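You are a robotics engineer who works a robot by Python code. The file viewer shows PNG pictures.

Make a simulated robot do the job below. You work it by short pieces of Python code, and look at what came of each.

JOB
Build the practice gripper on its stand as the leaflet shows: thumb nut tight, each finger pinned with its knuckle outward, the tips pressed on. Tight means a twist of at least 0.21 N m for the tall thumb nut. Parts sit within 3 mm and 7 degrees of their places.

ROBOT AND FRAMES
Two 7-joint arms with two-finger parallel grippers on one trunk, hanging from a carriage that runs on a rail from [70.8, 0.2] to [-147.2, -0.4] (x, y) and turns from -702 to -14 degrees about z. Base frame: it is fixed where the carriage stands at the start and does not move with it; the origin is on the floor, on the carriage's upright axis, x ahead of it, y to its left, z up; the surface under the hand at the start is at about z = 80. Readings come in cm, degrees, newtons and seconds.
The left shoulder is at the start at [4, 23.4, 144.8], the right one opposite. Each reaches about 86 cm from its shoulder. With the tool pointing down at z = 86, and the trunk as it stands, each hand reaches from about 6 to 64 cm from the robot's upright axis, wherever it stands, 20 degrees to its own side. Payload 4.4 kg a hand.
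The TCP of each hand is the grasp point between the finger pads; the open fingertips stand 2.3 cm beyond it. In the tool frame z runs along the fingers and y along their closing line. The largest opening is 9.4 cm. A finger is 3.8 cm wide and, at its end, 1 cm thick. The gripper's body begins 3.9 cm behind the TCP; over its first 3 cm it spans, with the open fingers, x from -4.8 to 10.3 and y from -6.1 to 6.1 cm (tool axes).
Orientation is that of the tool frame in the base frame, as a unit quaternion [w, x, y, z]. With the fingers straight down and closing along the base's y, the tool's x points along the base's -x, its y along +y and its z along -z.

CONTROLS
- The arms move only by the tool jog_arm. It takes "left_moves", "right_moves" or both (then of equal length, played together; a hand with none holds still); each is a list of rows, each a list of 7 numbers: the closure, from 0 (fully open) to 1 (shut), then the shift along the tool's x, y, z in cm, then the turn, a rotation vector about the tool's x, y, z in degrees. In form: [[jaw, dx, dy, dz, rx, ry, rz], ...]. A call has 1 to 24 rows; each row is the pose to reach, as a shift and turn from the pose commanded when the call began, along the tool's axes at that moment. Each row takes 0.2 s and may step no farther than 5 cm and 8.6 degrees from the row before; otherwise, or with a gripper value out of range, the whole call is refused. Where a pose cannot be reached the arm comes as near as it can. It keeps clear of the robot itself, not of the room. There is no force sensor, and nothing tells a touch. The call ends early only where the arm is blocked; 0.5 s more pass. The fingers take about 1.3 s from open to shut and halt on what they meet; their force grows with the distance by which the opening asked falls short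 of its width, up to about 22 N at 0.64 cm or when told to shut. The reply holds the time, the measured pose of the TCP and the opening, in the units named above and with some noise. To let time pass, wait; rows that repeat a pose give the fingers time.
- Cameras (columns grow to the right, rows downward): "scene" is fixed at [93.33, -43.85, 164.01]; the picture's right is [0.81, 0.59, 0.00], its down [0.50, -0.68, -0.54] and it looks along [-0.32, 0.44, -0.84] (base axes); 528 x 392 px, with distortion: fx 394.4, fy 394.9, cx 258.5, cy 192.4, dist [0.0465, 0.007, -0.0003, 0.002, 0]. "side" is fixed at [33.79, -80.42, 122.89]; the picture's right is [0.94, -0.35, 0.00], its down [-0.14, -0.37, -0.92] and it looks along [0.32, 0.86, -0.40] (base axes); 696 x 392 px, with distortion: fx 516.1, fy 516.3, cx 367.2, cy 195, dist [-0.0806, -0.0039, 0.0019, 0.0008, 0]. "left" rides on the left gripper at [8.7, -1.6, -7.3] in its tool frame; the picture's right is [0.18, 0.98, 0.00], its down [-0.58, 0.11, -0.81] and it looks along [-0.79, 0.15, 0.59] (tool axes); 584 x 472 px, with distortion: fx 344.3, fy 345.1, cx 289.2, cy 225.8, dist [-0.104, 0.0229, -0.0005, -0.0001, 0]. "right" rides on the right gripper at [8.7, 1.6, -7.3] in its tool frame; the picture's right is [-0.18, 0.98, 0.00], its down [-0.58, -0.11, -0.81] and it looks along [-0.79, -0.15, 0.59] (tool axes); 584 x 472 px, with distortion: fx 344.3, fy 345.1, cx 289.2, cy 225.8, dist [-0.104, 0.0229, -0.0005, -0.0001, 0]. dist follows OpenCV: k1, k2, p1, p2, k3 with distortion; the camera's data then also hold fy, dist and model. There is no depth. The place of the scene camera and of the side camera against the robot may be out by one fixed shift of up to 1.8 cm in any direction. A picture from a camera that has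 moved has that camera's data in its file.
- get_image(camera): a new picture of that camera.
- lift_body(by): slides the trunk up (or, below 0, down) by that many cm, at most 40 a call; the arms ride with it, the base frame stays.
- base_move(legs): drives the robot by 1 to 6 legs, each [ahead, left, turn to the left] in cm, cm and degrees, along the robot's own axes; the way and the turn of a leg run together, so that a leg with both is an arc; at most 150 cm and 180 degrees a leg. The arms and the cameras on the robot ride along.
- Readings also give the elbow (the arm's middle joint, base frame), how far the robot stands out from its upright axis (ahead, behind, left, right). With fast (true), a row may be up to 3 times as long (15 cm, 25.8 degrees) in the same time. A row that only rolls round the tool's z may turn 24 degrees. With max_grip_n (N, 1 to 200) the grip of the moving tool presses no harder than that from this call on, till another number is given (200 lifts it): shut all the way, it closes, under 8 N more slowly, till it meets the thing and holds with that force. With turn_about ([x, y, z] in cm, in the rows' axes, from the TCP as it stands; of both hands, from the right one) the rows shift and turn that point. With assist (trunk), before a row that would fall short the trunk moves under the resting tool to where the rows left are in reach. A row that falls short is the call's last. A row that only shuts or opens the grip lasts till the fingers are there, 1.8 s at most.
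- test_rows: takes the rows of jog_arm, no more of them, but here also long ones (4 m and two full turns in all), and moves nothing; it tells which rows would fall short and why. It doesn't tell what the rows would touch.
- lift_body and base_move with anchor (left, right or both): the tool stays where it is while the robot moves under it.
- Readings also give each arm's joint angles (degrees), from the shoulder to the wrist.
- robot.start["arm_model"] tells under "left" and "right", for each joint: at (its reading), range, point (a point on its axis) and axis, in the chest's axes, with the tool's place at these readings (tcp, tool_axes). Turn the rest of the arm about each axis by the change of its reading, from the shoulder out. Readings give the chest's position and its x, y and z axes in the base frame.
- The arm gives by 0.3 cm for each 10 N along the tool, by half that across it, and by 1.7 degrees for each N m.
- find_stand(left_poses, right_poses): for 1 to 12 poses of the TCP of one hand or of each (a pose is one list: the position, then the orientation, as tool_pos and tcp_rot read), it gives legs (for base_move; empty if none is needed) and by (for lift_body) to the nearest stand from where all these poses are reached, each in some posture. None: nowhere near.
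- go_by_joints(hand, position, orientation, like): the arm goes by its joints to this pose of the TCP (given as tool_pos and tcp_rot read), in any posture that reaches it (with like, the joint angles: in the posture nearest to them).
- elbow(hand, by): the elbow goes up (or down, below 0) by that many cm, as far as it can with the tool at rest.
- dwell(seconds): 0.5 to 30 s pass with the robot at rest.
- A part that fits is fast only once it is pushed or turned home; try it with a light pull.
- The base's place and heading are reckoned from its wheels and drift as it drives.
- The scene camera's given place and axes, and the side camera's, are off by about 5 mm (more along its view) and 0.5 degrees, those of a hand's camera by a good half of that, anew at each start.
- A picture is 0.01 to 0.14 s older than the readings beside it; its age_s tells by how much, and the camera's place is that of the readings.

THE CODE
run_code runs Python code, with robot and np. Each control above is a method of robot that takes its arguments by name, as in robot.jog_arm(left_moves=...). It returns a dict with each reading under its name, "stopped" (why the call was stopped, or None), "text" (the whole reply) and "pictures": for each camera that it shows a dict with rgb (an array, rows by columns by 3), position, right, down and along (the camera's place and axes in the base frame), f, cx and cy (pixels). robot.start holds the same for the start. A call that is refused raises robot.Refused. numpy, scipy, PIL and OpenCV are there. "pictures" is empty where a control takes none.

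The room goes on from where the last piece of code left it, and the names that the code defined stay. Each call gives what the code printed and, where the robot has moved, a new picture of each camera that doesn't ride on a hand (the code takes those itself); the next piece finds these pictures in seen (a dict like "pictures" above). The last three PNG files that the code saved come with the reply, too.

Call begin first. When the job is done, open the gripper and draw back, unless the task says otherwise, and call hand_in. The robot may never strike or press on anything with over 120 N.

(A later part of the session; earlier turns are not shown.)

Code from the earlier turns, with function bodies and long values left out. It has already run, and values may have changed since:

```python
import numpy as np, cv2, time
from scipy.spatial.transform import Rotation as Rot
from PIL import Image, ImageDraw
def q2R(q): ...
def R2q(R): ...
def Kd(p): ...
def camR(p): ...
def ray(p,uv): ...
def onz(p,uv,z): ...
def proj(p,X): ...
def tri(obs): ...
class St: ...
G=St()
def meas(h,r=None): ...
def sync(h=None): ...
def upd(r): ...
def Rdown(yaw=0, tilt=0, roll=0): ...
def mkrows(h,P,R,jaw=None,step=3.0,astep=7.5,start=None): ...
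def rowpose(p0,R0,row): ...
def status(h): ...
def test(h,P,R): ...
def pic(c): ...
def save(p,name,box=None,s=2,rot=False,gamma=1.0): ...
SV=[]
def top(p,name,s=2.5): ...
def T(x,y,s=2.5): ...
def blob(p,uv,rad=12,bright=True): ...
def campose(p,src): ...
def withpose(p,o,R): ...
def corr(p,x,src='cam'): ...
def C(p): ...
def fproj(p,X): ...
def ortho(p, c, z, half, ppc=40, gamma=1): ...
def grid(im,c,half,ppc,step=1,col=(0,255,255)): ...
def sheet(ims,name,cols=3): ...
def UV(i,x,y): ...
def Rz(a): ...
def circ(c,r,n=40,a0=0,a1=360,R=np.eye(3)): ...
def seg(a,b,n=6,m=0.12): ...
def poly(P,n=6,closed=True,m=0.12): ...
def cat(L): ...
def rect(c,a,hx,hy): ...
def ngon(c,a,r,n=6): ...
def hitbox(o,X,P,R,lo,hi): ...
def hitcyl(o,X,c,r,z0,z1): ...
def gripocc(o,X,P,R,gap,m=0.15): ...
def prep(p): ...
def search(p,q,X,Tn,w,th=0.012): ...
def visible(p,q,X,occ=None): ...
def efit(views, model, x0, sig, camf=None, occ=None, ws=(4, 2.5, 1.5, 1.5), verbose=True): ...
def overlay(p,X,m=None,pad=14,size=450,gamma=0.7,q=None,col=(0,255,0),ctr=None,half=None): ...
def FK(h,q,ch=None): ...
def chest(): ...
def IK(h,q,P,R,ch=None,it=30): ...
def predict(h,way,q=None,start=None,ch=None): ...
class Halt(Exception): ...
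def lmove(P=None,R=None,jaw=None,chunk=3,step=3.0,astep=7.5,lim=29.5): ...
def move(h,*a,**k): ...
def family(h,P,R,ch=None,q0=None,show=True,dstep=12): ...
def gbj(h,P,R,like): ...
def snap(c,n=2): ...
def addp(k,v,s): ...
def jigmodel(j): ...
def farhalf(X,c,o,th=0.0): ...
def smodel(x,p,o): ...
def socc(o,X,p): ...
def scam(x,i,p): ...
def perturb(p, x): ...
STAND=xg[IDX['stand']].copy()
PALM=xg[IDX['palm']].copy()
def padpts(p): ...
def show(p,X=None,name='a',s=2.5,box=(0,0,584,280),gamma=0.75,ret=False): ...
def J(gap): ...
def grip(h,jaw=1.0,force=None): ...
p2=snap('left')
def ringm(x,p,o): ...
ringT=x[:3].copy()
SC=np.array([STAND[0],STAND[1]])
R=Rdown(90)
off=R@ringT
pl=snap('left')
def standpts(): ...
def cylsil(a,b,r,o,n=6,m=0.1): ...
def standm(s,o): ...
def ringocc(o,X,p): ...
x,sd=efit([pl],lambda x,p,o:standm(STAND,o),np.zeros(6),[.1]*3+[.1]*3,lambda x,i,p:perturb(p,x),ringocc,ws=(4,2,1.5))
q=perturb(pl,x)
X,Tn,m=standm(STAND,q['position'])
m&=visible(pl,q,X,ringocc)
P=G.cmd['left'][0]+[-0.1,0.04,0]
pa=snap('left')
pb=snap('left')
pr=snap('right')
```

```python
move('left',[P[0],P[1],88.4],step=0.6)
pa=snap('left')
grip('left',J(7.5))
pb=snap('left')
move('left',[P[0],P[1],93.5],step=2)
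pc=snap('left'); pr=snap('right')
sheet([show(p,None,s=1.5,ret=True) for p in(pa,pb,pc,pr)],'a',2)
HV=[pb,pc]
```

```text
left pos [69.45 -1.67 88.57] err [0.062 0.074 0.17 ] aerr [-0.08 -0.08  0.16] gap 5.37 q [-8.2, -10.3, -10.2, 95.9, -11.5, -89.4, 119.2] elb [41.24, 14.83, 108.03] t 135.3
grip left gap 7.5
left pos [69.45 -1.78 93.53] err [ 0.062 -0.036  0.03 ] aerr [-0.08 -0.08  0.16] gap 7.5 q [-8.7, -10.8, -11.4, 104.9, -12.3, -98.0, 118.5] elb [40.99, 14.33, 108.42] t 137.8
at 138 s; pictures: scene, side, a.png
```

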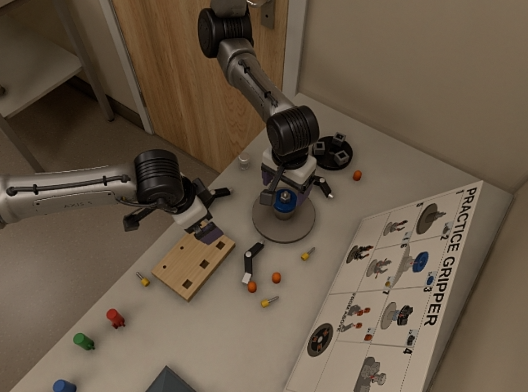

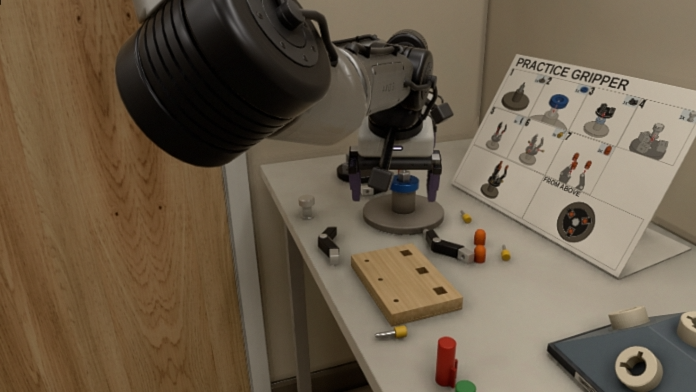

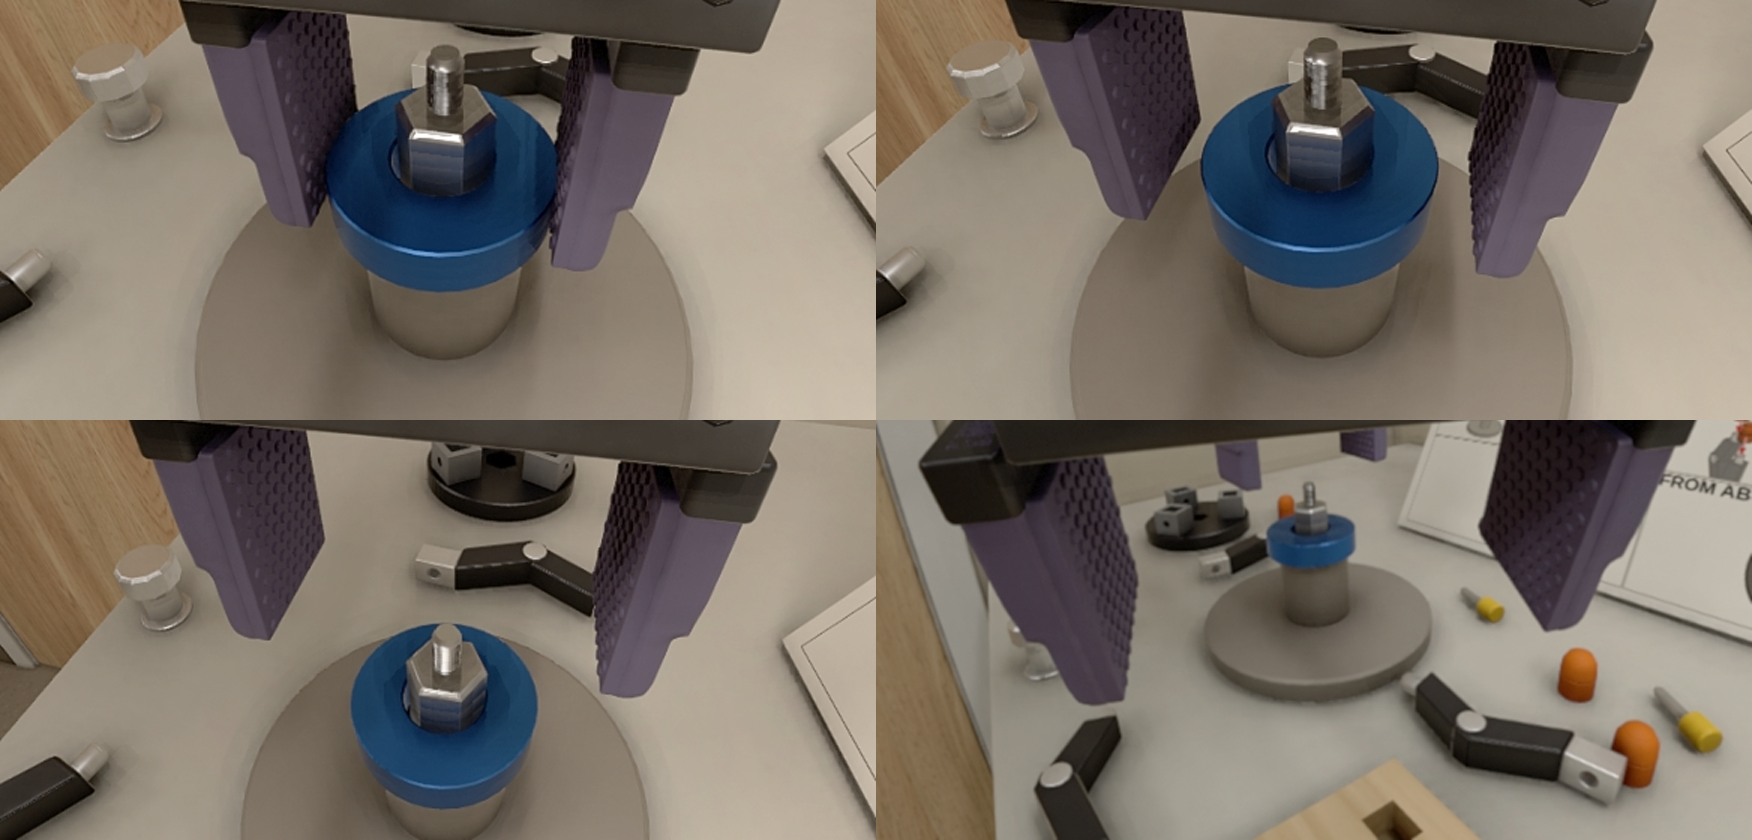

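```python
move('right',[58,-26,100],Rdown(50,10))
lmove([SC[0],SC[1],94],Rdown(20,-10)); HV.append(snap('left'))
lmove([SC[0],SC[1],94],Rdown(-40,-10)); HV.append(snap('left'))
lmove([SC[0],SC[1],96],Rdown(60,0))
lmove([69,10,95],Rdown(95,-10))
lmove([69.4,19,90],Rdown(95,-15)); PV=[snap('left')]
lmove([68.5,20,90],Rdown(35,-15)); PV.append(snap('left'))
ims=[grid(ortho(p,SC,88.8,2,110,0.8),SC,2,110,0.5) for p in HV]
ims+=[grid(ortho(p,PALM[:2],81.5,2,110,0.5),PALM[:2],2,110,0.5) for p in PV]
sheet(ims,'a',3)
```

```text
right pos [ 58.02 -25.99 100.16] err [0.02 0.01 0.16] aerr [-0.08 -0.04 -0.12] gap 9.41 q [25.9, 46.0, -69.4, 122.3, 39.6, -77.4, -0.8] elb [33.55, -50.88, 120.19] t 138.9
left pos [69.65 -1.9  94.05] err [ 0.142 -0.076  0.05 ] aerr [-0.03 -0.46 -0.11] gap 7.5 q [-0.5, 6.1, -24.5, 102.9, 14.6, -103.7, 67.5] elb [49.48, 22.22, 107.66] t 142.4
left pos [69.44 -1.74 93.88] err [-0.068  0.084 -0.12 ] aerr [ 0.12 -0.03 -0.15] gap 7.5 q [10.8, 16.9, -44.5, 100.4, 24.2, -105.0, 26.6] elb [57.51, 25.79, 109.41] t 145.1
left pos [69.58 -1.79 95.98] err [ 0.072  0.034 -0.02 ] aerr [0.04 0.16 0.26] gap 7.5 q [-5.8, -3.1, -19.0, 108.6, -5.0, -104.2, 97.9] elb [44.28, 18.11, 107.07] t 150.5
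left pos [69.   10.07 95.1 ] err [0.   0.07 0.1 ] aerr [-0.23 -0.06 -0.03] gap 7.5 q [-17.5, -4.7, 4.6, 118.0, 6.7, -96.6, 110.3] elb [37.24, 20.96, 108.56] t 152.3
left pos [69.47 18.96 90.09] err [ 0.07 -0.04  0.09] aerr [ 0.27  0.07 -0.18] gap 7.5 q [-21.0, 2.0, 15.5, 109.6, 21.9, -87.0, 100.8] elb [36.61, 26.65, 108.69] t 154.1
elbow lowered [38.63, 30.54, 109.37] [38.16, 27.65, 108.85]
elbow lowered [39.52, 30.6, 109.04] [38.87, 27.19, 108.46]
elbow lowered [39.96, 29.98, 109.14] [39.41, 27.08, 108.2]
left pos [68.58 20.11 89.97] err [ 0.08  0.11 -0.03] aerr [-0.09 -0.09 -0.23] gap 7.5 q [-17.5, 6.7, 11.5, 106.4, 20.8, -100.6, 47.1] elb [39.36, 28.18, 108.51] t 161.0
at 161 s; pictures: scene, side, a.png
```

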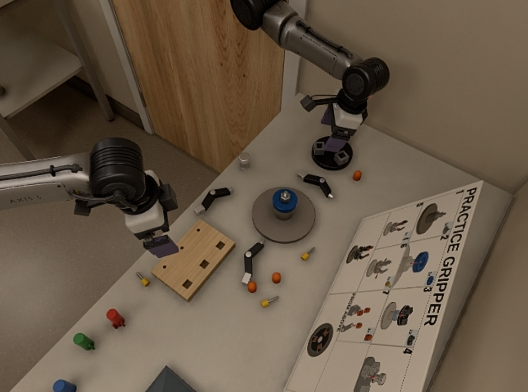

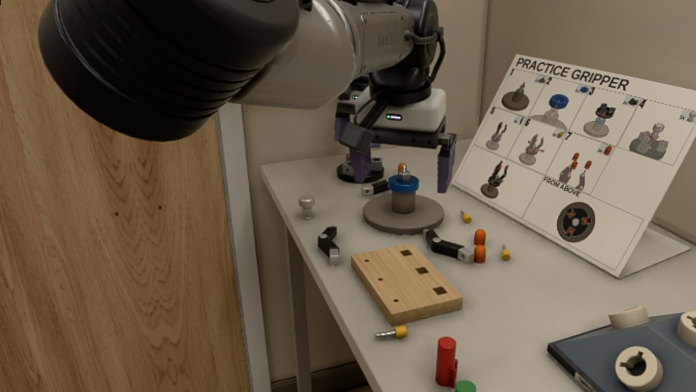

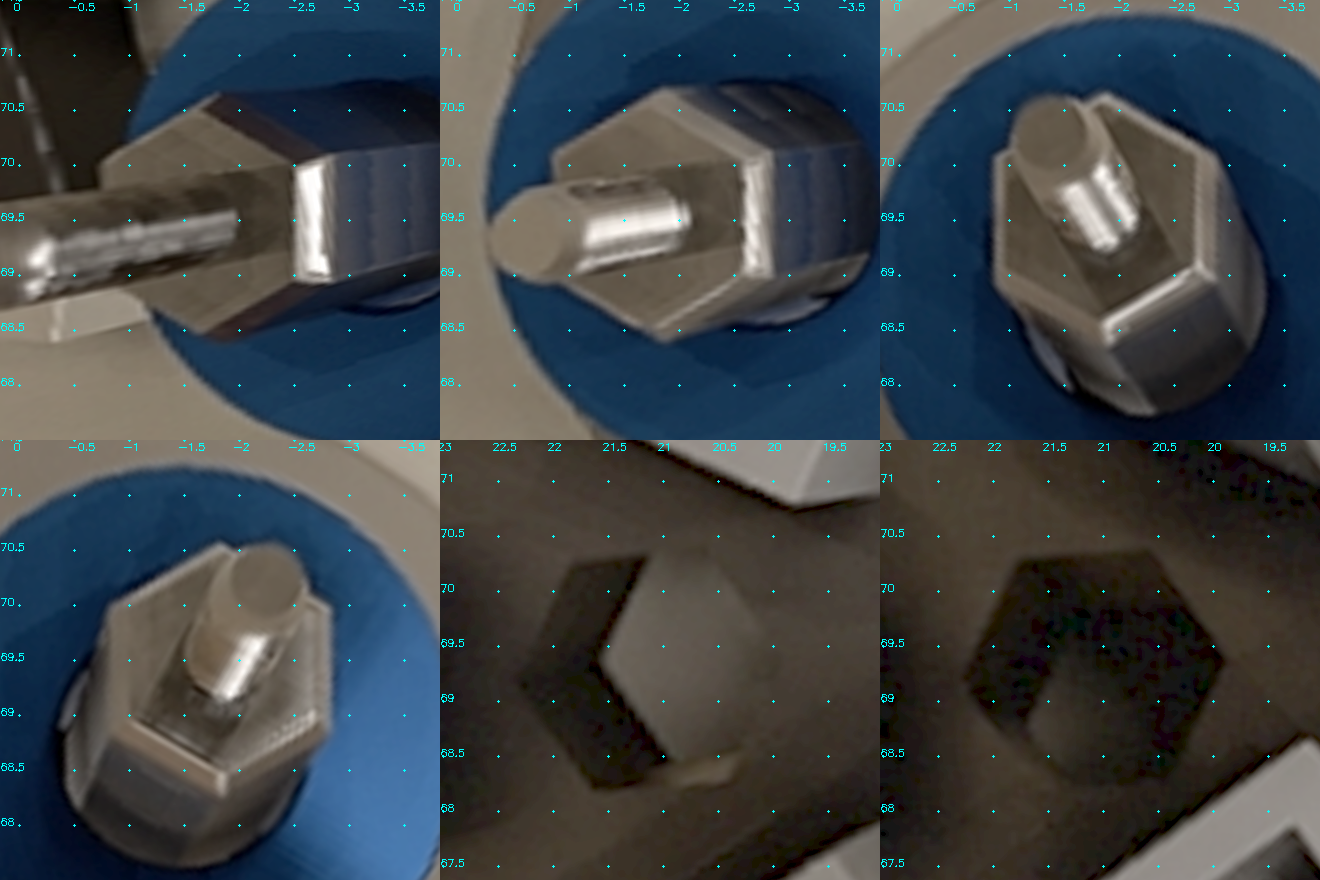

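```python
def pershift(k0):
    return lambda x,i,p: perturb(p,np.r_[x[k0+3*i:k0+3*i+3],0,0,0])
def hexm(x,p,o):
    l=poly(ngon([x[0],x[1],x[3]],x[2],x[4]),6,m=0.2); return l[0],l[1],farhalf(l[0],x,o,-0.1)
def studocc(o,X,p): return hitcyl(o,X,SC,0.55,88.95,90.4)
vs=HV+SV[:4]+[SV[14]]
x,sd=efit(vs,hexm,np.r_[SC,0,88.82,1.12,np.zeros(3*len(vs))],np.r_[.1,.1,2,.1,.05,[.05]*(3*len(vs))],pershift(5),studocc,ws=(3,2,1.5)); print(x[:5],sd[:5]); HEX=x[:5].copy()
def sockets(c,R,r,ho,hi,which=(0,1,2)):
    L=[]
    for i in which:
        for hh in(ho,hi): L.append(poly([c+R@Rz(120*i)@np.array([r+sx*hh,sy*hh,0]) for sx,sy in((1,1),(-1,1),(-1,-1),(1,-1))],5,m=.2))
    return cat(L)
def palmm(x,p,o):
    X,Tn=sockets(np.array([x[0],x[1],x[3]]),Rz(x[2]),*x[4:7]); return X,Tn,np.ones(len(X),bool)
vs=PV+SV[11:14]
x,sd=efit(vs,palmm,np.r_[PALM,np.zeros(3*len(vs))],np.r_[.1,.1,2,.1,.05,.05,.05,[.05]*(3*len(vs))],pershift(7),ws=(3,2,1.5)); print(x[:7],sd[:7]); PALM=x[:7].copy()
th=PALM[2]+240; Sc=np.r_[PALM[:2],0]+Rz(th)@[PALM[4],0,0]
lmove([67.5,19,90],Rdown(80,-5)); lmove([Sc[0],Sc[1],88],Rdown(th-90),jaw=J(3.9))
p=snap('left'); show(p,palmm(PALM,p,None)[0])
```

```text
n [10, 11, 12, 12, 8, 10, 8, 12, 10] mad 0.088
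[69.535 -1.794  0.11  88.831  1.096] [0.02  0.022 1.031 0.04  0.012]
n [91, 92, 101, 109, 60] mad 0.178
[ 69.341  21.052 -24.4    83.751   3.692   1.342   0.825] [0.023 0.037 0.058 0.058 0.012 0.006 0.005]
left pos [67.43 19.04 90.01] err [-0.07  0.04  0.01] aerr [ 0.04 -0.02  0.26] gap 7.5 q [-19.3, -9.7, 20.8, 112.2, 3.0, -91.8, 77.9] elb [35.08, 18.99, 108.89] t 164.0
left pos [66.08 18.84 88.13] err [-0.259 -0.063  0.13 ] aerr [ 0.1  -0.05  0.14] gap 3.87 q [-21.2, -10.7, 18.3, 110.1, -3.1, -86.6, 125.3] elb [33.83, 19.04, 109.18] t 167.1
at 167 s; pictures: scene, side, a.png
```

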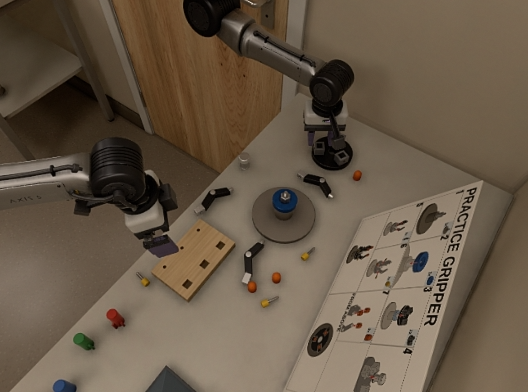

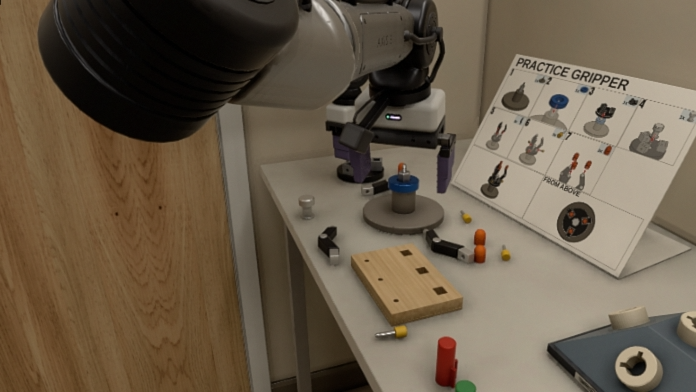

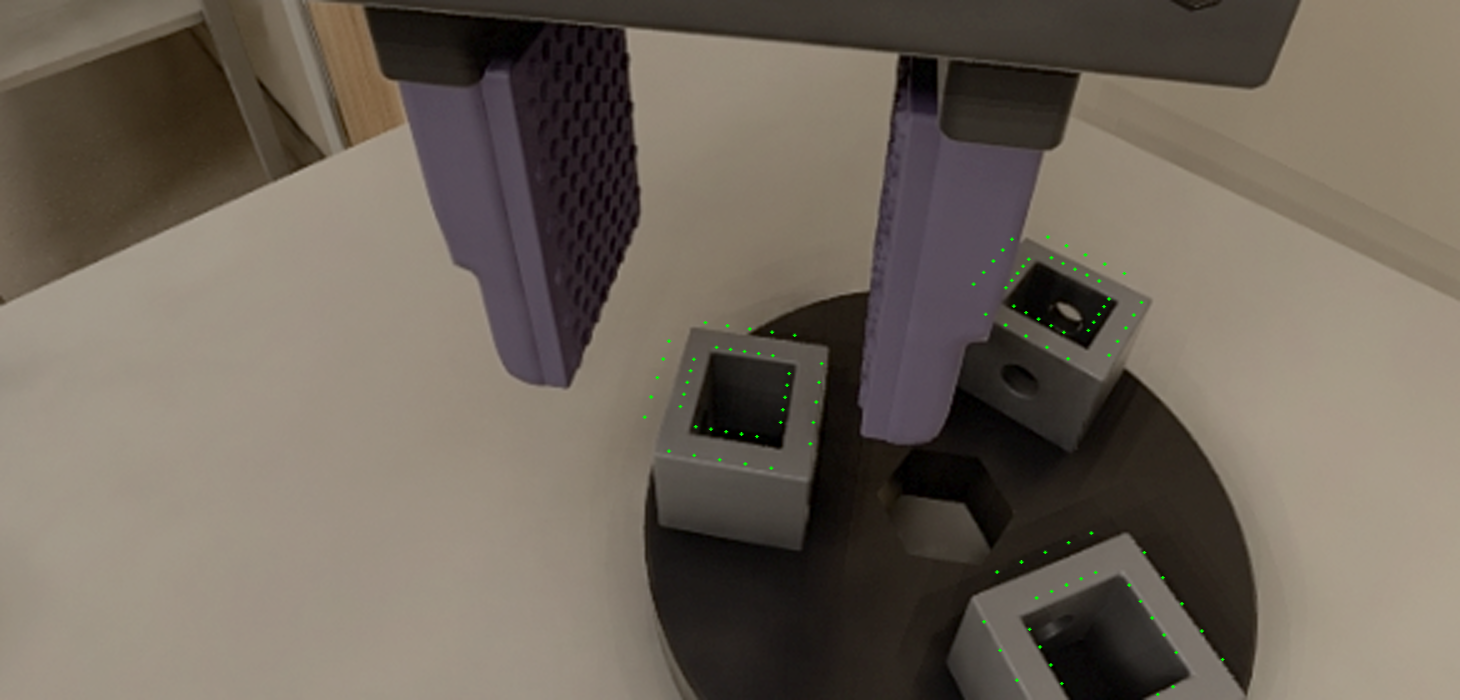

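```python
def sockets(c,R,s,which=(0,1,2)):
    # s: r, outer radial, outer tangential, inner radial, inner tangential (half sizes)
    L=[]
    for i in which:
        for hx,hy in((s[1],s[2]),(s[3],s[4])): L.append(poly([c+R@Rz(120*i)@np.array([s[0]+sx*hx,sy*hy,0]) for sx,sy in((1,1),(-1,1),(-1,-1),(1,-1))],5,m=.2))
    return cat(L)
def palmm(x,p,o):
    X,Tn=sockets(np.array([x[0],x[1],x[3]]),Rz(x[2]),x[4:9]); return X,Tn,np.ones(len(X),bool)
upd(robot.dwell(seconds=1)); status('left')
p=snap('left')
vs=PV+SV[11:14]+[p]
x,sd=efit(vs,palmm,np.r_[PALM[:5],1.34,1.34,.82,.82,np.zeros(3*len(vs)-3),-.2,-.05,.1],np.r_[.1,.1,2,.1,.1,.1,.1,.1,.1,[.05]*(3*len(vs)-3),.2,.2,.2],pershift(9),ws=(5,3,2,1.5)); print(x[:9],sd[:9]); print(x[9:].reshape(-1,3))
PALM=x[:9].copy(); q=perturb(p,np.r_[x[-3:],0,0,0]); p['fix']=(q['position'],camR(q))
show(p,palmm(PALM,p,None)[0])
```

```text
left pos [66.08 18.88 88.14] err [-0.259 -0.023  0.14 ] aerr [ 0.1  -0.05  0.14] gap 3.87 q [-21.2, -10.7, 18.3, 110.1, -3.0, -86.6, 125.2] elb [33.83, 19.04, 109.18] t 168.1
n [112, 117, 117, 111, 78, 89] mad 0.164
[ 69.333  21.084 -24.467  83.708   3.615   1.248   1.351   0.738   0.836] [0.022 0.036 0.052 0.056 0.011 0.006 0.006 0.004 0.005]
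[[ 0.056 -0.023 -0.014]
 [ 0.049  0.015 -0.001]
 [-0.017 -0.008 -0.017]
 [-0.027  0.022  0.016]
 [-0.063 -0.017  0.03 ]
 [-0.128 -0.002  0.044]]
at 168 s; pictures: scene, side, a.png
```

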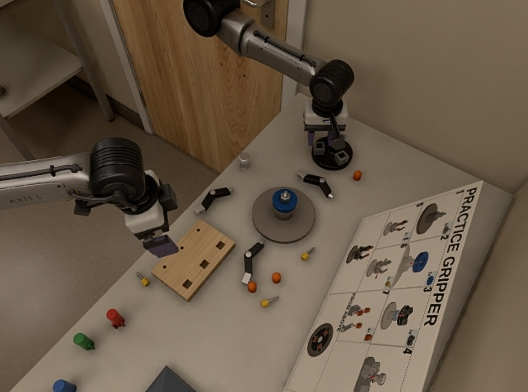

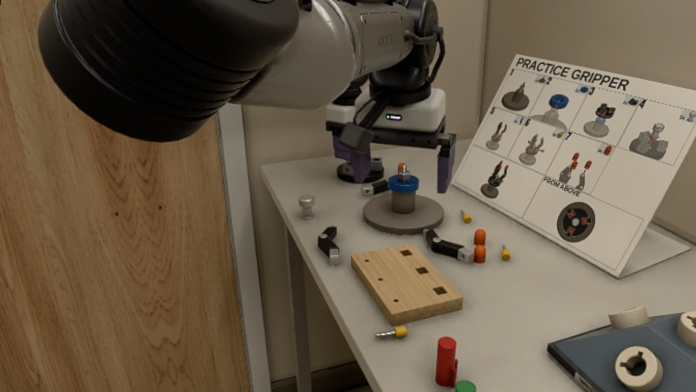

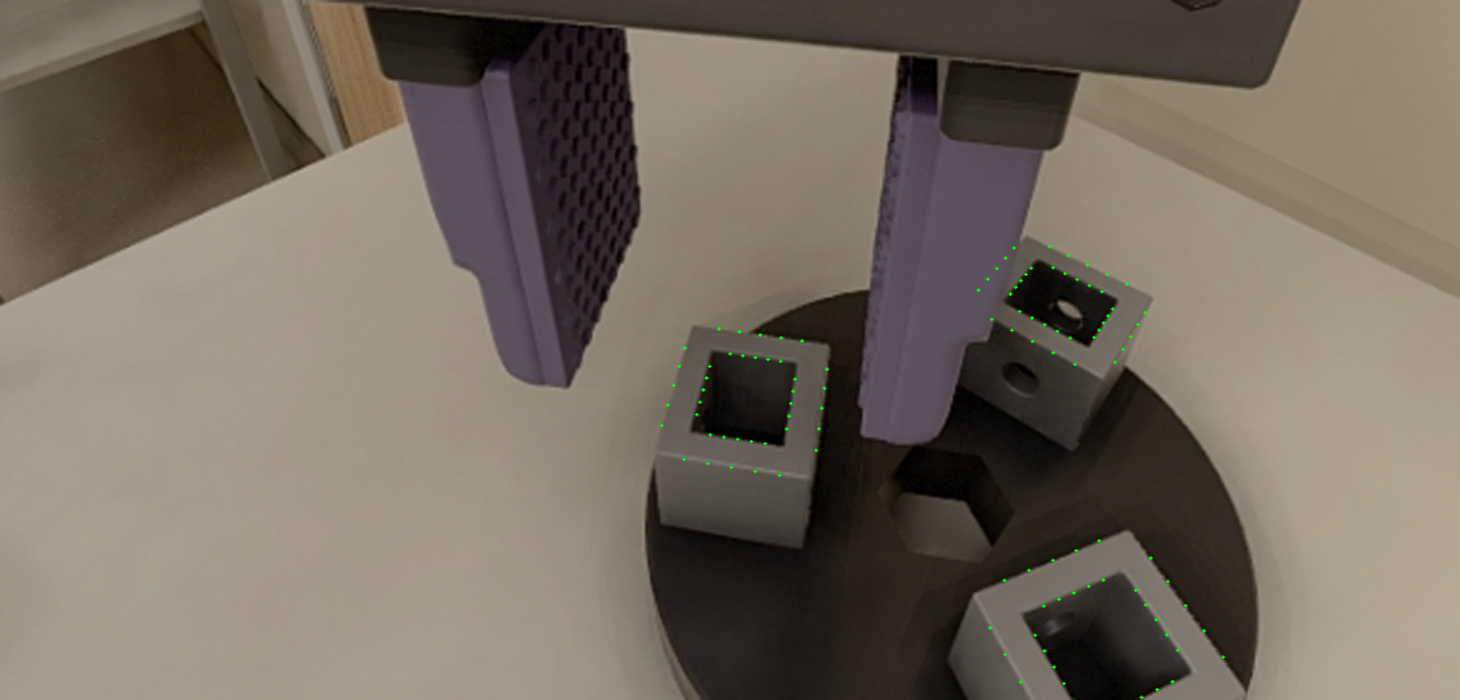

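```python
SK=PALM[4:9].copy()
th=PALM[2]+240; Sc=np.r_[PALM[:2],0]+Rz(th)@[PALM[4],0,0]
lmove([Sc[0]+0.09,Sc[1],84.0],Rdown(th-90),step=1.5)
p0=snap('left')
x,sd=efit([p0],lambda x,p,o:palmm(PALM,p,o),np.zeros(3),[.15]*3,pershift(0),ws=(5,3,2)); print(x,sd)
if np.linalg.norm(x[:2])>0.06: move('left',G.cmd['left'][0]-np.r_[x[:2],0])
grip('left',1,200)
p1=snap('left')
lmove(G.cmd['left'][0]+[0,0,2],step=0.7)
p2=snap('left')
sheet([show(p,None,s=1.5,ret=True) for p in(p0,p1,p2)],'a',2)
```

```text
left pos [66.43 19.05 83.88] err [-0.052  0.067 -0.12 ] aerr [ 0.1  -0.05  0.21] gap 3.87 q [-19.7, -10.2, 19.1, 101.9, -2.9, -79.9, 125.0] elb [34.98, 18.63, 108.91] t 169.0
n [95] mad 0.269
[-0.096  0.058  0.007] [0.005 0.01  0.011]
left pos [66.36 18.95 84.  ] err [-0.218  0.025  0.   ] aerr [ 0.1  -0.05  0.21] gap 3.87 q [-19.6, -10.3, 19.1, 101.9, -3.0, -80.0, 125.0] elb [34.98, 18.63, 108.91] t 169.4
grip left gap 2.45
left pos [66.45 18.93 86.07] err [-0.128  0.005  0.07 ] aerr [0.15 0.05 0.11] gap 2.45 q [-20.3, -10.1, 18.5, 105.8, -2.7, -83.4, 125.4] elb [34.33, 18.85, 109.26] t 172.1
at 172 s; pictures: scene, side, a.png
```

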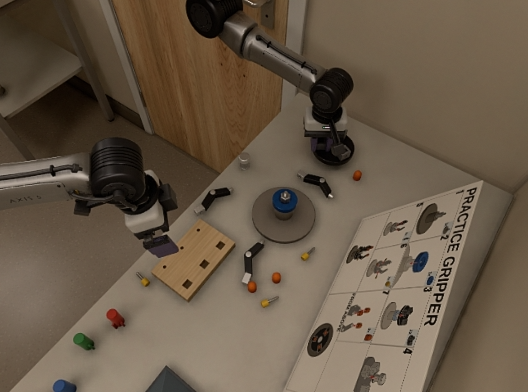

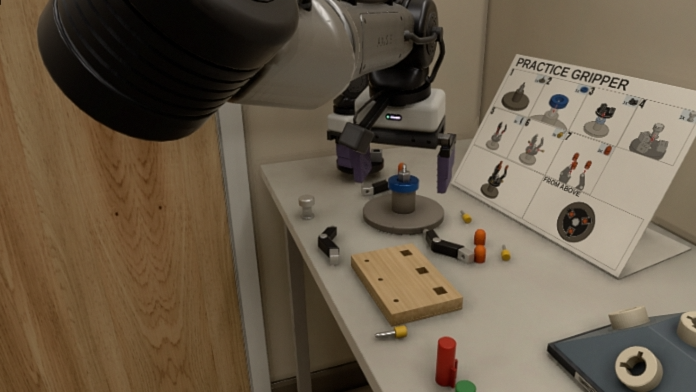

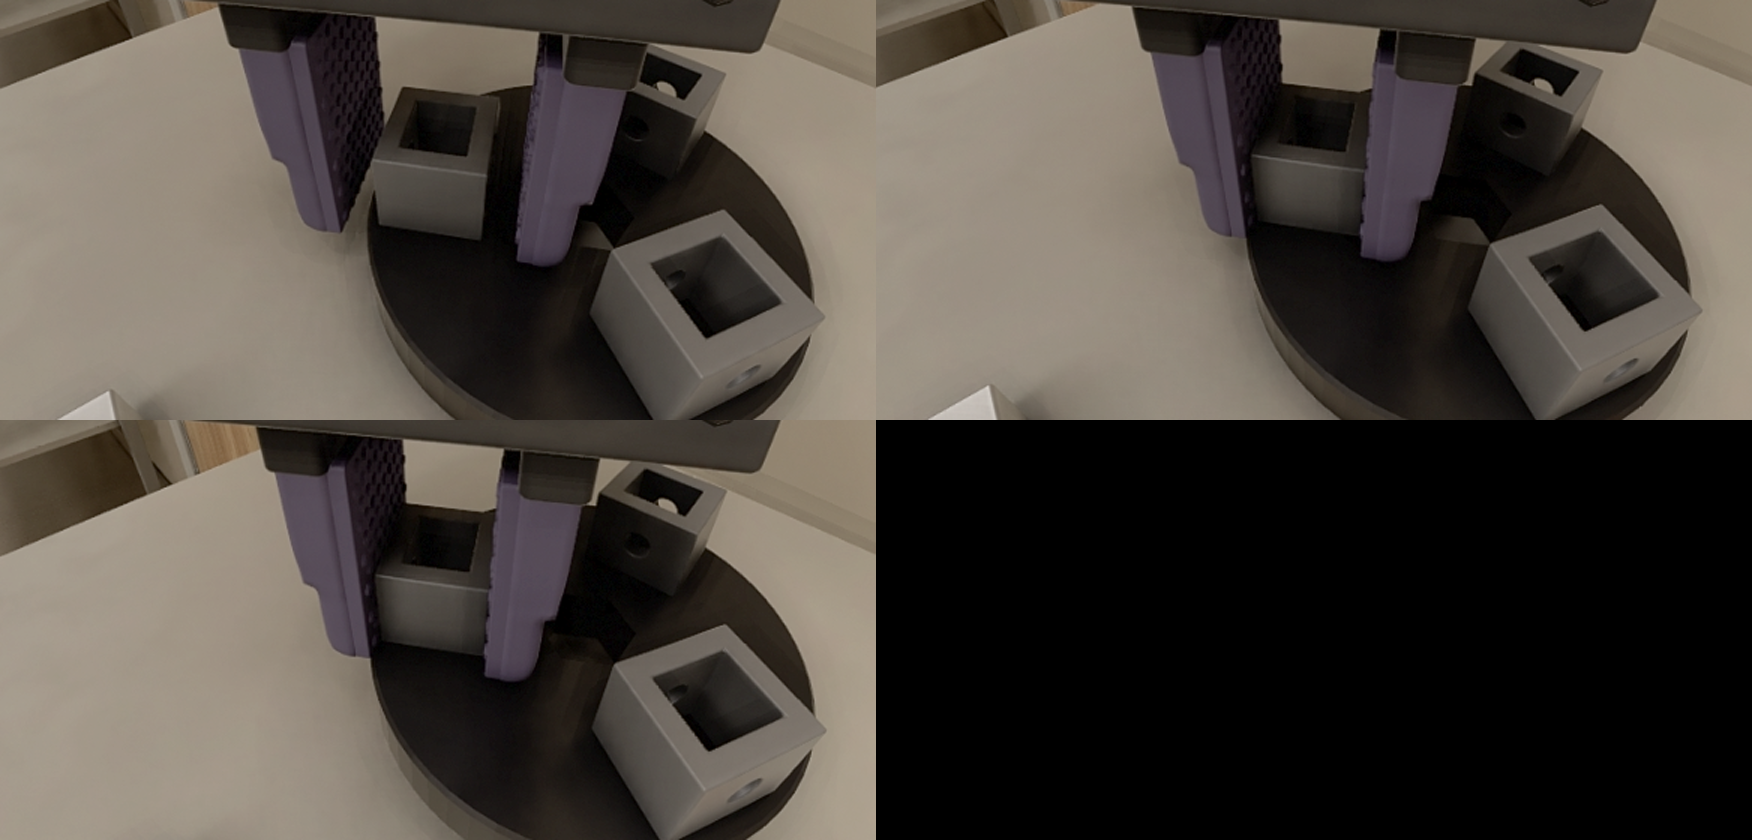

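```python
def compose(A,B): return A[0]+A[1]@B[0],A[1]@B[1]
def inv(A): return -A[1].T@A[0],A[1].T
def dpose(x): return np.array(x[:3],float),Rot.from_rotvec(x[3:6],degrees=True).as_matrix()
# palm frame: origin at centre on the socket-top plane, x toward held socket, z up
palmT=(np.array([0,-3.6,0.3]),Rdown(0).T@Rz(90))
def palm_inhand(x,p,o):
    c,R=compose(compose(p['cmd'],palmT),dpose(x)); X,Tn=sockets(c,R,SK); return X,Tn,np.ones(len(X),bool)
x,sd=efit([p2],palm_inhand,np.zeros(6),[.15,.15,.15,1,1,1],ws=(6,3,2,1.5)); print(x,sd)
palmT=compose(palmT,dpose(x)); print(palmT[0])
def palm_target(z,ang=180,d=(0,0)):
    return compose((np.array([HEX[0]+d[0],HEX[1]+d[1],z]),Rz(ang)),inv(palmT))
lmove(G.cmd['left'][0]+[0,-1,10],step=2.5)
P,R=palm_target(95.8)
lmove(P,R,step=2.5,astep=6)
P,R=palm_target(94.4); move('left',P,R,step=1)
pl=snap('left')
move('right',[63,-17,90],Rdown(75,25))
pr=snap('right',3)
sheet([show(p,standpts(),s=1.5,ret=True) for p in(pl,pr)],'a',2)
```

```text
n [99] mad 0.174
[-0.032 -0.055  0.039 -0.022 -0.152 -0.07 ] [0.007 0.012 0.012 0.146 0.163 0.114]
[-0.055 -3.632  0.261]
left pos [66.56 17.85 95.97] err [-0.018 -0.075 -0.03 ] aerr [0.   0.   0.21] gap 2.45 q [-21.0, -10.2, 15.7, 123.8, -3.8, -100.9, 126.9] elb [34.28, 18.77, 109.3] t 174.6
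left pos [65.83 -1.85 95.92] err [-0.072  0.004 -0.131] aerr [-0.06 -0.09 -0.07] gap 2.45 q [-13.0, -10.4, -15.8, 112.3, -13.8, -101.8, 120.7] elb [38.27, 15.63, 108.48] t 177.5
left pos [65.83 -1.71 94.58] err [-0.072  0.144 -0.071] aerr [-0.06  0.07 -0.07] gap 2.45 q [-13.1, -10.3, -15.3, 110.1, -13.4, -99.5, 120.8] elb [38.21, 15.65, 108.26] t 178.1
right pos [ 63.05 -16.87  90.06] err [0.05 0.13 0.06] aerr [ 0.22 -0.   -0.14] gap 9.41 q [27.3, 31.5, -77.0, 97.1, 49.3, -53.7, -34.8] elb [38.79, -45.04, 115.54] t 179.6
at 180 s; pictures: scene, side, a.png
```

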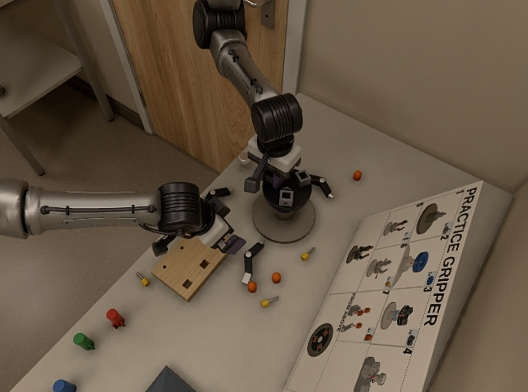

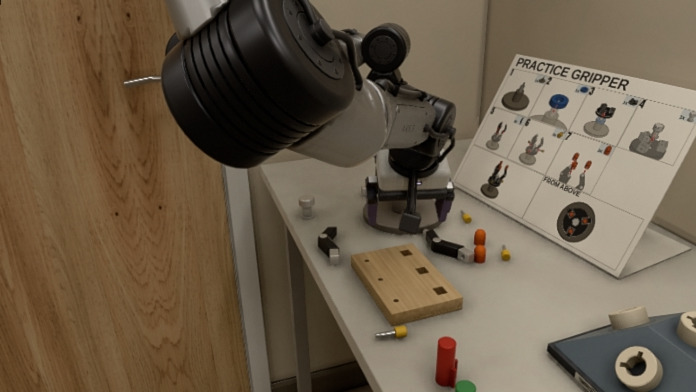

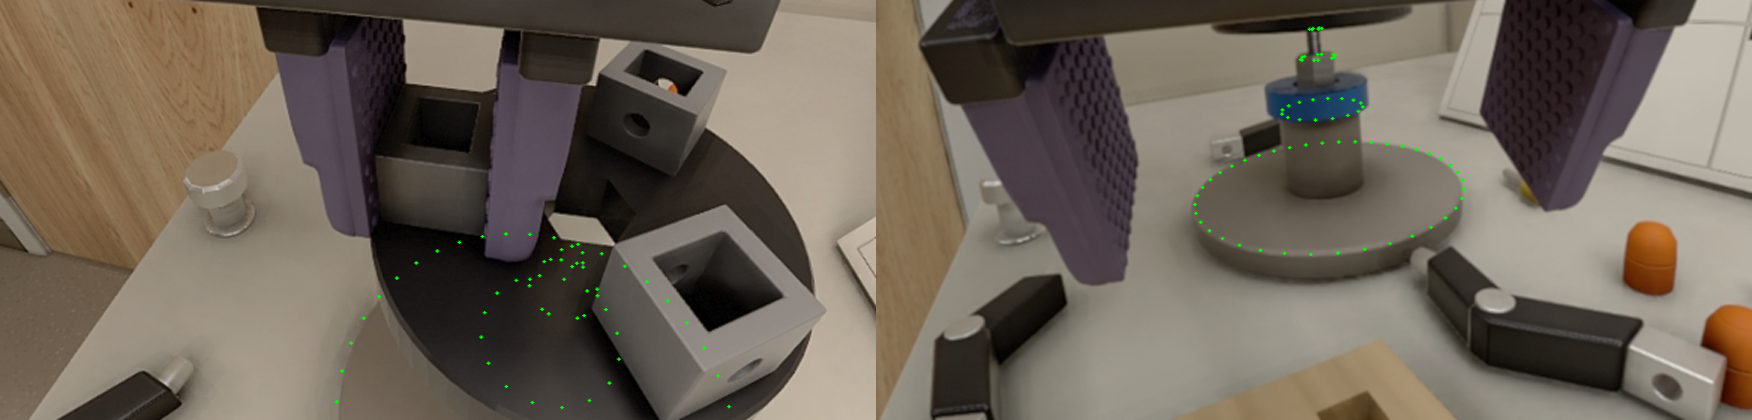

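```python
P,R=palm_target(92.8); move('left',P,R,step=0.5)
upd(robot.dwell(seconds=0.5))
pl=snap('left',3); pr=snap('right',3)
def stud_and_base(x,p,o):
    a=circ([HEX[0],HEX[1],90.25],0.31,14); b=circ([*SC,STAND[3]],STAND[2],120,120,260)
    X,Tn=cat([a,b]); return X,Tn,np.ones(len(X),bool)
def palmocc(o,X,p):
    c,R=compose(G.cmd['left'],palmT); return hitcyl(o,X,c[:2],5.5,c[2]-3.8,c[2]-2.2)&(X[:,2]<85)
x,sd=efit([pl],stud_and_base,np.zeros(3),[.1,.1,.06],pershift(0),palmocc,ws=(4,2.5,1.5)); print(x,sd)
q=perturb(pl,np.r_[x,0,0,0]); X=stud_and_base(0,0,0)[0]
c,Rp=compose(G.cmd['left'],palmT); hexh=poly(ngon(c-[0,0,2.25],0,1.2),3)[0]
ims=[overlay(pl,np.r_[X[:14],hexh+x],q=q,size=600,gamma=0.5),overlay(pl,X,visible(pl,q,X,palmocc),q=q,size=600),overlay(pr,np.r_[standpts()[56:],circ(c-[0,0,3.75],5.3,40)[0]],size=600)]
sheet(ims,'a')
```

```text
left pos [65.88 -1.78 93.02] err [-0.022  0.074 -0.031] aerr [-0.06 -0.09 -0.07] gap 2.45 q [-13.0, -9.5, -15.3, 107.5, -12.6, -96.8, 121.8] elb [38.18, 16.04, 108.36] t 180.7
n [44] mad 0.285
[-0.036  0.014 -0.028] [0.009 0.027 0.028]
at 181 s; pictures: scene, side, a.png
```

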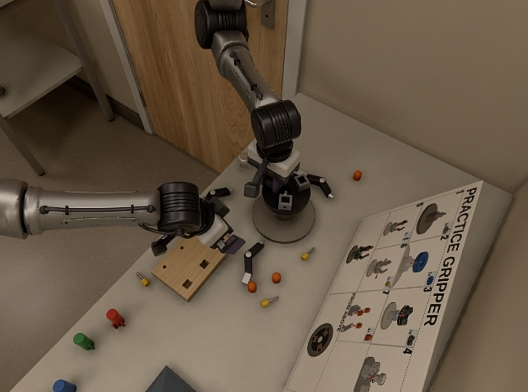

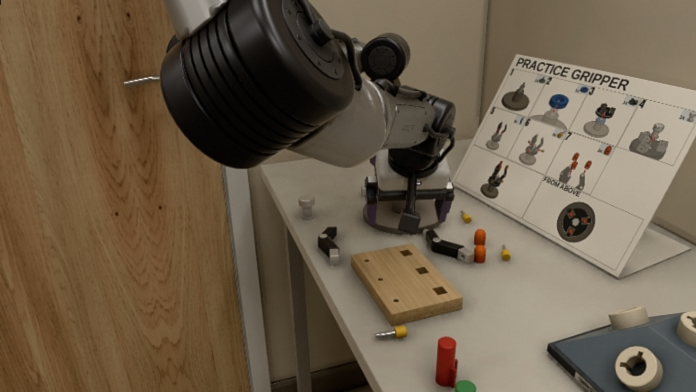

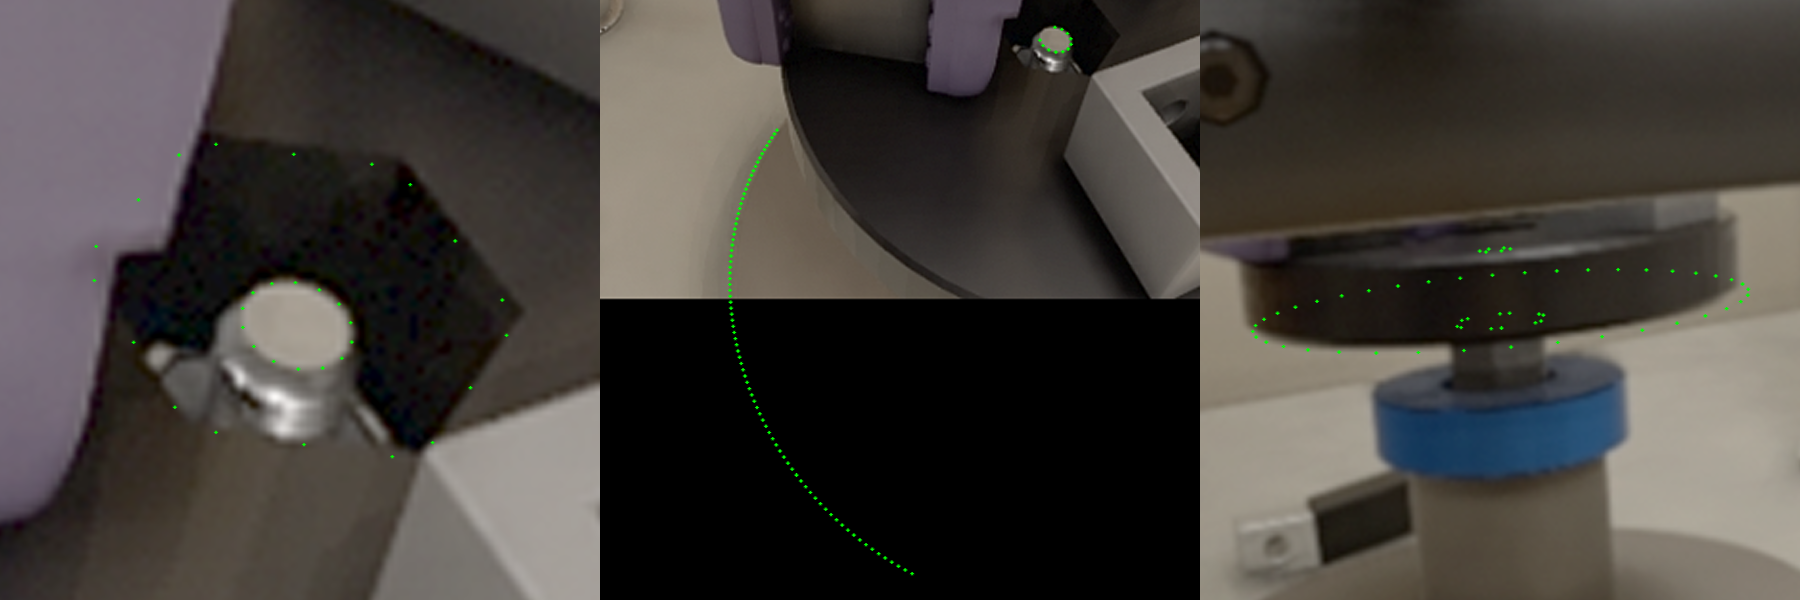

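```python
for z in (92.2,91.6,91.15):
    P,R=palm_target(z,d=(0.025,-0.01)); move('left',P,R,step=0.3)
    pl=snap('left')
    x,sd=efit([pl],palm_inhand,np.zeros(6),[.15,.15,.15,1,1,1],ws=(6,3,2),verbose=False); print('in hand',x)
    if np.abs(x[3:5]).max()>1.0 or abs(x[2])>0.1: break
pr=snap('right')
sheet([show(p,None,s=1.5,ret=True) for p in(pl,pr)],'a',2)
```

```text
left pos [65.97 -1.89 92.27] err [ 0.043 -0.026 -0.181] aerr [-0.06 -0.09 -0.07] gap 2.45 q [-13.0, -9.5, -15.1, 106.4, -12.5, -95.8, 121.8] elb [38.54, 15.91, 108.34] t 182.3
in hand [ 0.003  0.002 -0.     0.03   0.146 -0.068]
left pos [65.95 -1.87 91.89] err [ 0.023 -0.006  0.039] aerr [-0.14 -0.01 -0.07] gap 2.45 q [-12.9, -9.4, -14.9, 105.4, -12.3, -94.7, 121.9] elb [38.54, 15.91, 108.34] t 183.0
in hand [ 0.004  0.006  0.002  0.053  0.128 -0.057]
left pos [65.91 -1.79 91.35] err [-0.017  0.074 -0.051] aerr [-0.06  0.07 -0.07] gap 2.45 q [-12.9, -9.4, -14.8, 104.6, -12.3, -94.1, 121.9] elb [38.61, 16.01, 108.42] t 183.7
in hand [ 0.003  0.003 -0.001  0.04   0.121 -0.057]
at 184 s; pictures: scene, side, a.png
```

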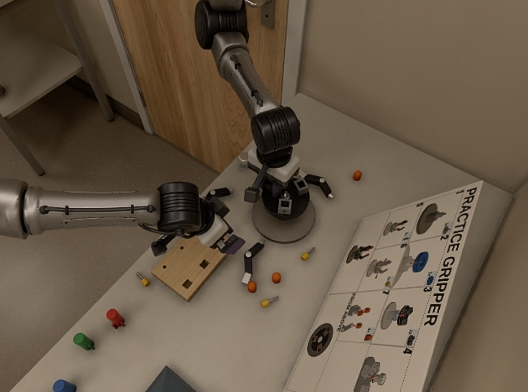

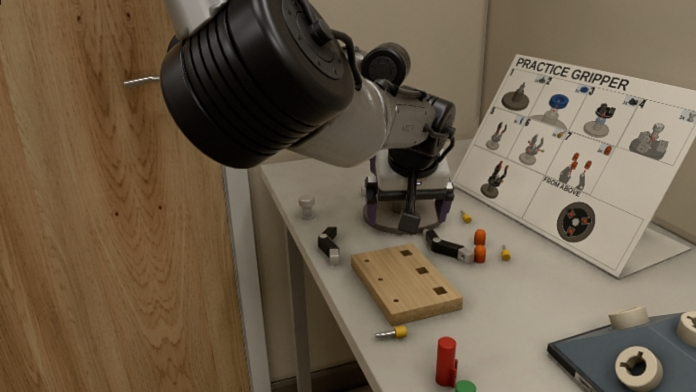

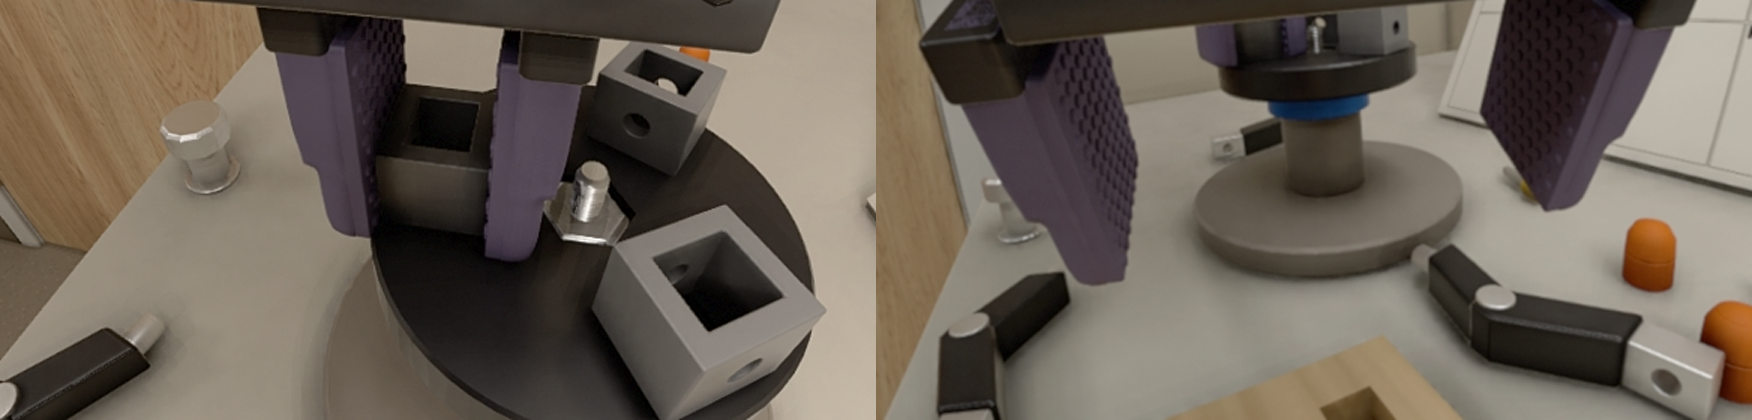

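```python
P,R=palm_target(91.05,d=(0.025,-0.01)); move('left',P,R,step=0.3)
grip('left',J(3.2))
pa=snap('left')
move('left',P+[0,0,5],R,step=1.5)
pb=snap('left')
PAL=np.r_[HEX[:2],180,91.1,SK]
x,sd=efit([pa,pb],palmm,PAL,[.1,.1,2,.2,0,0,0,0,0],ws=(5,3,2)); print(x,sd)
move('right',[60,-24,98],Rdown(60,10))
lmove([54,-2,92],Rdown(100,0),jaw=J(6)); NV=[snap('left')]
lmove([53,3,89.5],Rdown(45,-15)); NV.append(snap('left'))
lmove([53.5,4.8,90],Rdown(130,-15)); NV.append(snap('left'))
sheet([show(p,None,s=1.5,ret=True) for p in[pb]+NV],'a',2)
sheet([grid(ortho(p,(52.8,4.85),83.55,2.2,100,0.9),(52.8,4.85),2.2,100,0.5) for p in NV],'b')
```

```text
left pos [65.91 -1.79 91.35] err [-0.017  0.074  0.049] aerr [-0.06 -0.09 -0.07] gap 2.45 q [-12.9, -9.4, -14.8, 104.6, -12.3, -94.0, 121.9] elb [38.88, 15.97, 108.01] t 183.9
grip left gap 3.18
left pos [65.89 -1.8  96.27] err [-0.037  0.064 -0.031] aerr [ 0.02 -0.17 -0.07] gap 3.18 q [-12.8, -10.0, -16.0, 112.6, -13.4, -102.3, 121.0] elb [38.49, 15.31, 108.4] t 186.5
n [101, 92] mad 0.22
[ 69.546  -1.816 179.951  91.13    3.615   1.248   1.351   0.738   0.836] [0.004 0.008 0.059 0.009 0.    0.    0.    0.    0.   ]
right pos [ 60.03 -23.99  98.02] err [0.03 0.01 0.02] aerr [-0.23  0.06 -0.13] gap 9.41 q [28.7, 41.4, -72.8, 116.4, 40.9, -75.8, -10.7] elb [36.3, -49.68, 119.15] t 187.8
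left pos [54.07 -1.95 92.05] err [0.07 0.05 0.05] aerr [-0.07 -0.09  0.14] gap 5.97 q [-28.4, -8.6, -25.1, 113.5, -18.8, -90.0, 139.3] elb [29.62, 19.41, 110.96] t 189.2
elbow lowered [34.86, 29.63, 109.97] [35.0, 29.44, 109.83]
elbow lowered [36.08, 30.91, 109.91] [36.08, 30.91, 109.91]
elbow lowered [37.21, 32.18, 110.17] [37.21, 32.18, 110.17]
left pos [52.96  2.88 89.51] err [-0.04 -0.12  0.01] aerr [0.01 0.07 0.31] gap 5.97 q [-23.6, 14.4, -31.1, 114.2, 14.2, -84.4, 98.4] elb [37.21, 32.18, 110.17] t 194.9
Traceback (most recent call last):
  File "code41", line 11, in <module>
    lmove([53,3,89.5],Rdown(45,-15)); NV.append(snap('left'))
    ~~~~~^^^^^^^^^^^^^^^^^^^^^^^^^^^
  File "code20", line 38, in lmove
    if r['left_elbow'][1]>lim+1.5: status(h); raise Halt('elbow too far out')
                                              ^^^^^^^^^^^^^^^^^^^^^^^^^^^^^^^
Halt: elbow too far out
at 195 s; pictures: scene, side
```

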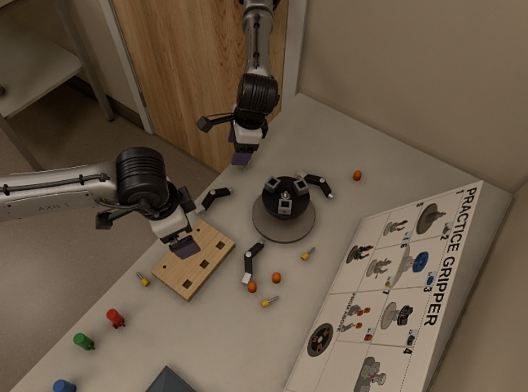

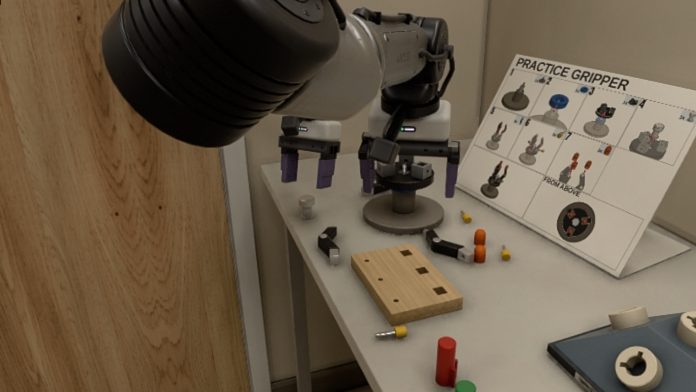

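```python
NV.append(snap('left'))
move('left',[53.3,2,90.5],Rdown(65,-10))
move('left',[53.5,4,90.5],Rdown(100,-10))
lmove([53.5,4.8,90],Rdown(125,-15)); NV.append(snap('left'))
sheet([show(p,None,s=1.5,ret=True) for p in[pb]+NV],'a',2)
sheet([grid(ortho(p,(52.8,4.85),83.55,2.2,100,0.9),(52.8,4.85),2.2,100,0.5) for p in NV],'b')
```

```text
left pos [53.32  2.   90.61] err [0.02 0.   0.11] aerr [ 0.02 -0.05  0.09] gap 5.97 q [-27.5, 7.6, -27.9, 116.3, 2.7, -84.4, 113.1] elb [33.07, 29.13, 110.23] t 196.0
left pos [53.49  4.05 90.36] err [-0.01  0.05 -0.14] aerr [ 0.07 -0.07  0.35] gap 5.97 q [-35.8, -1.9, -17.3, 118.2, -4.4, -76.9, 133.7] elb [26.75, 25.44, 112.61] t 197.3
left pos [53.54  4.8  90.03] err [0.04 0.   0.03] aerr [0.13 0.17 0.  ] gap 5.97 q [-40.8, -8.4, -11.0, 118.3, -5.8, -66.2, 148.5] elb [23.36, 22.69, 114.79] t 199.0
at 199 s; pictures: scene, side, a.png, b.png
```

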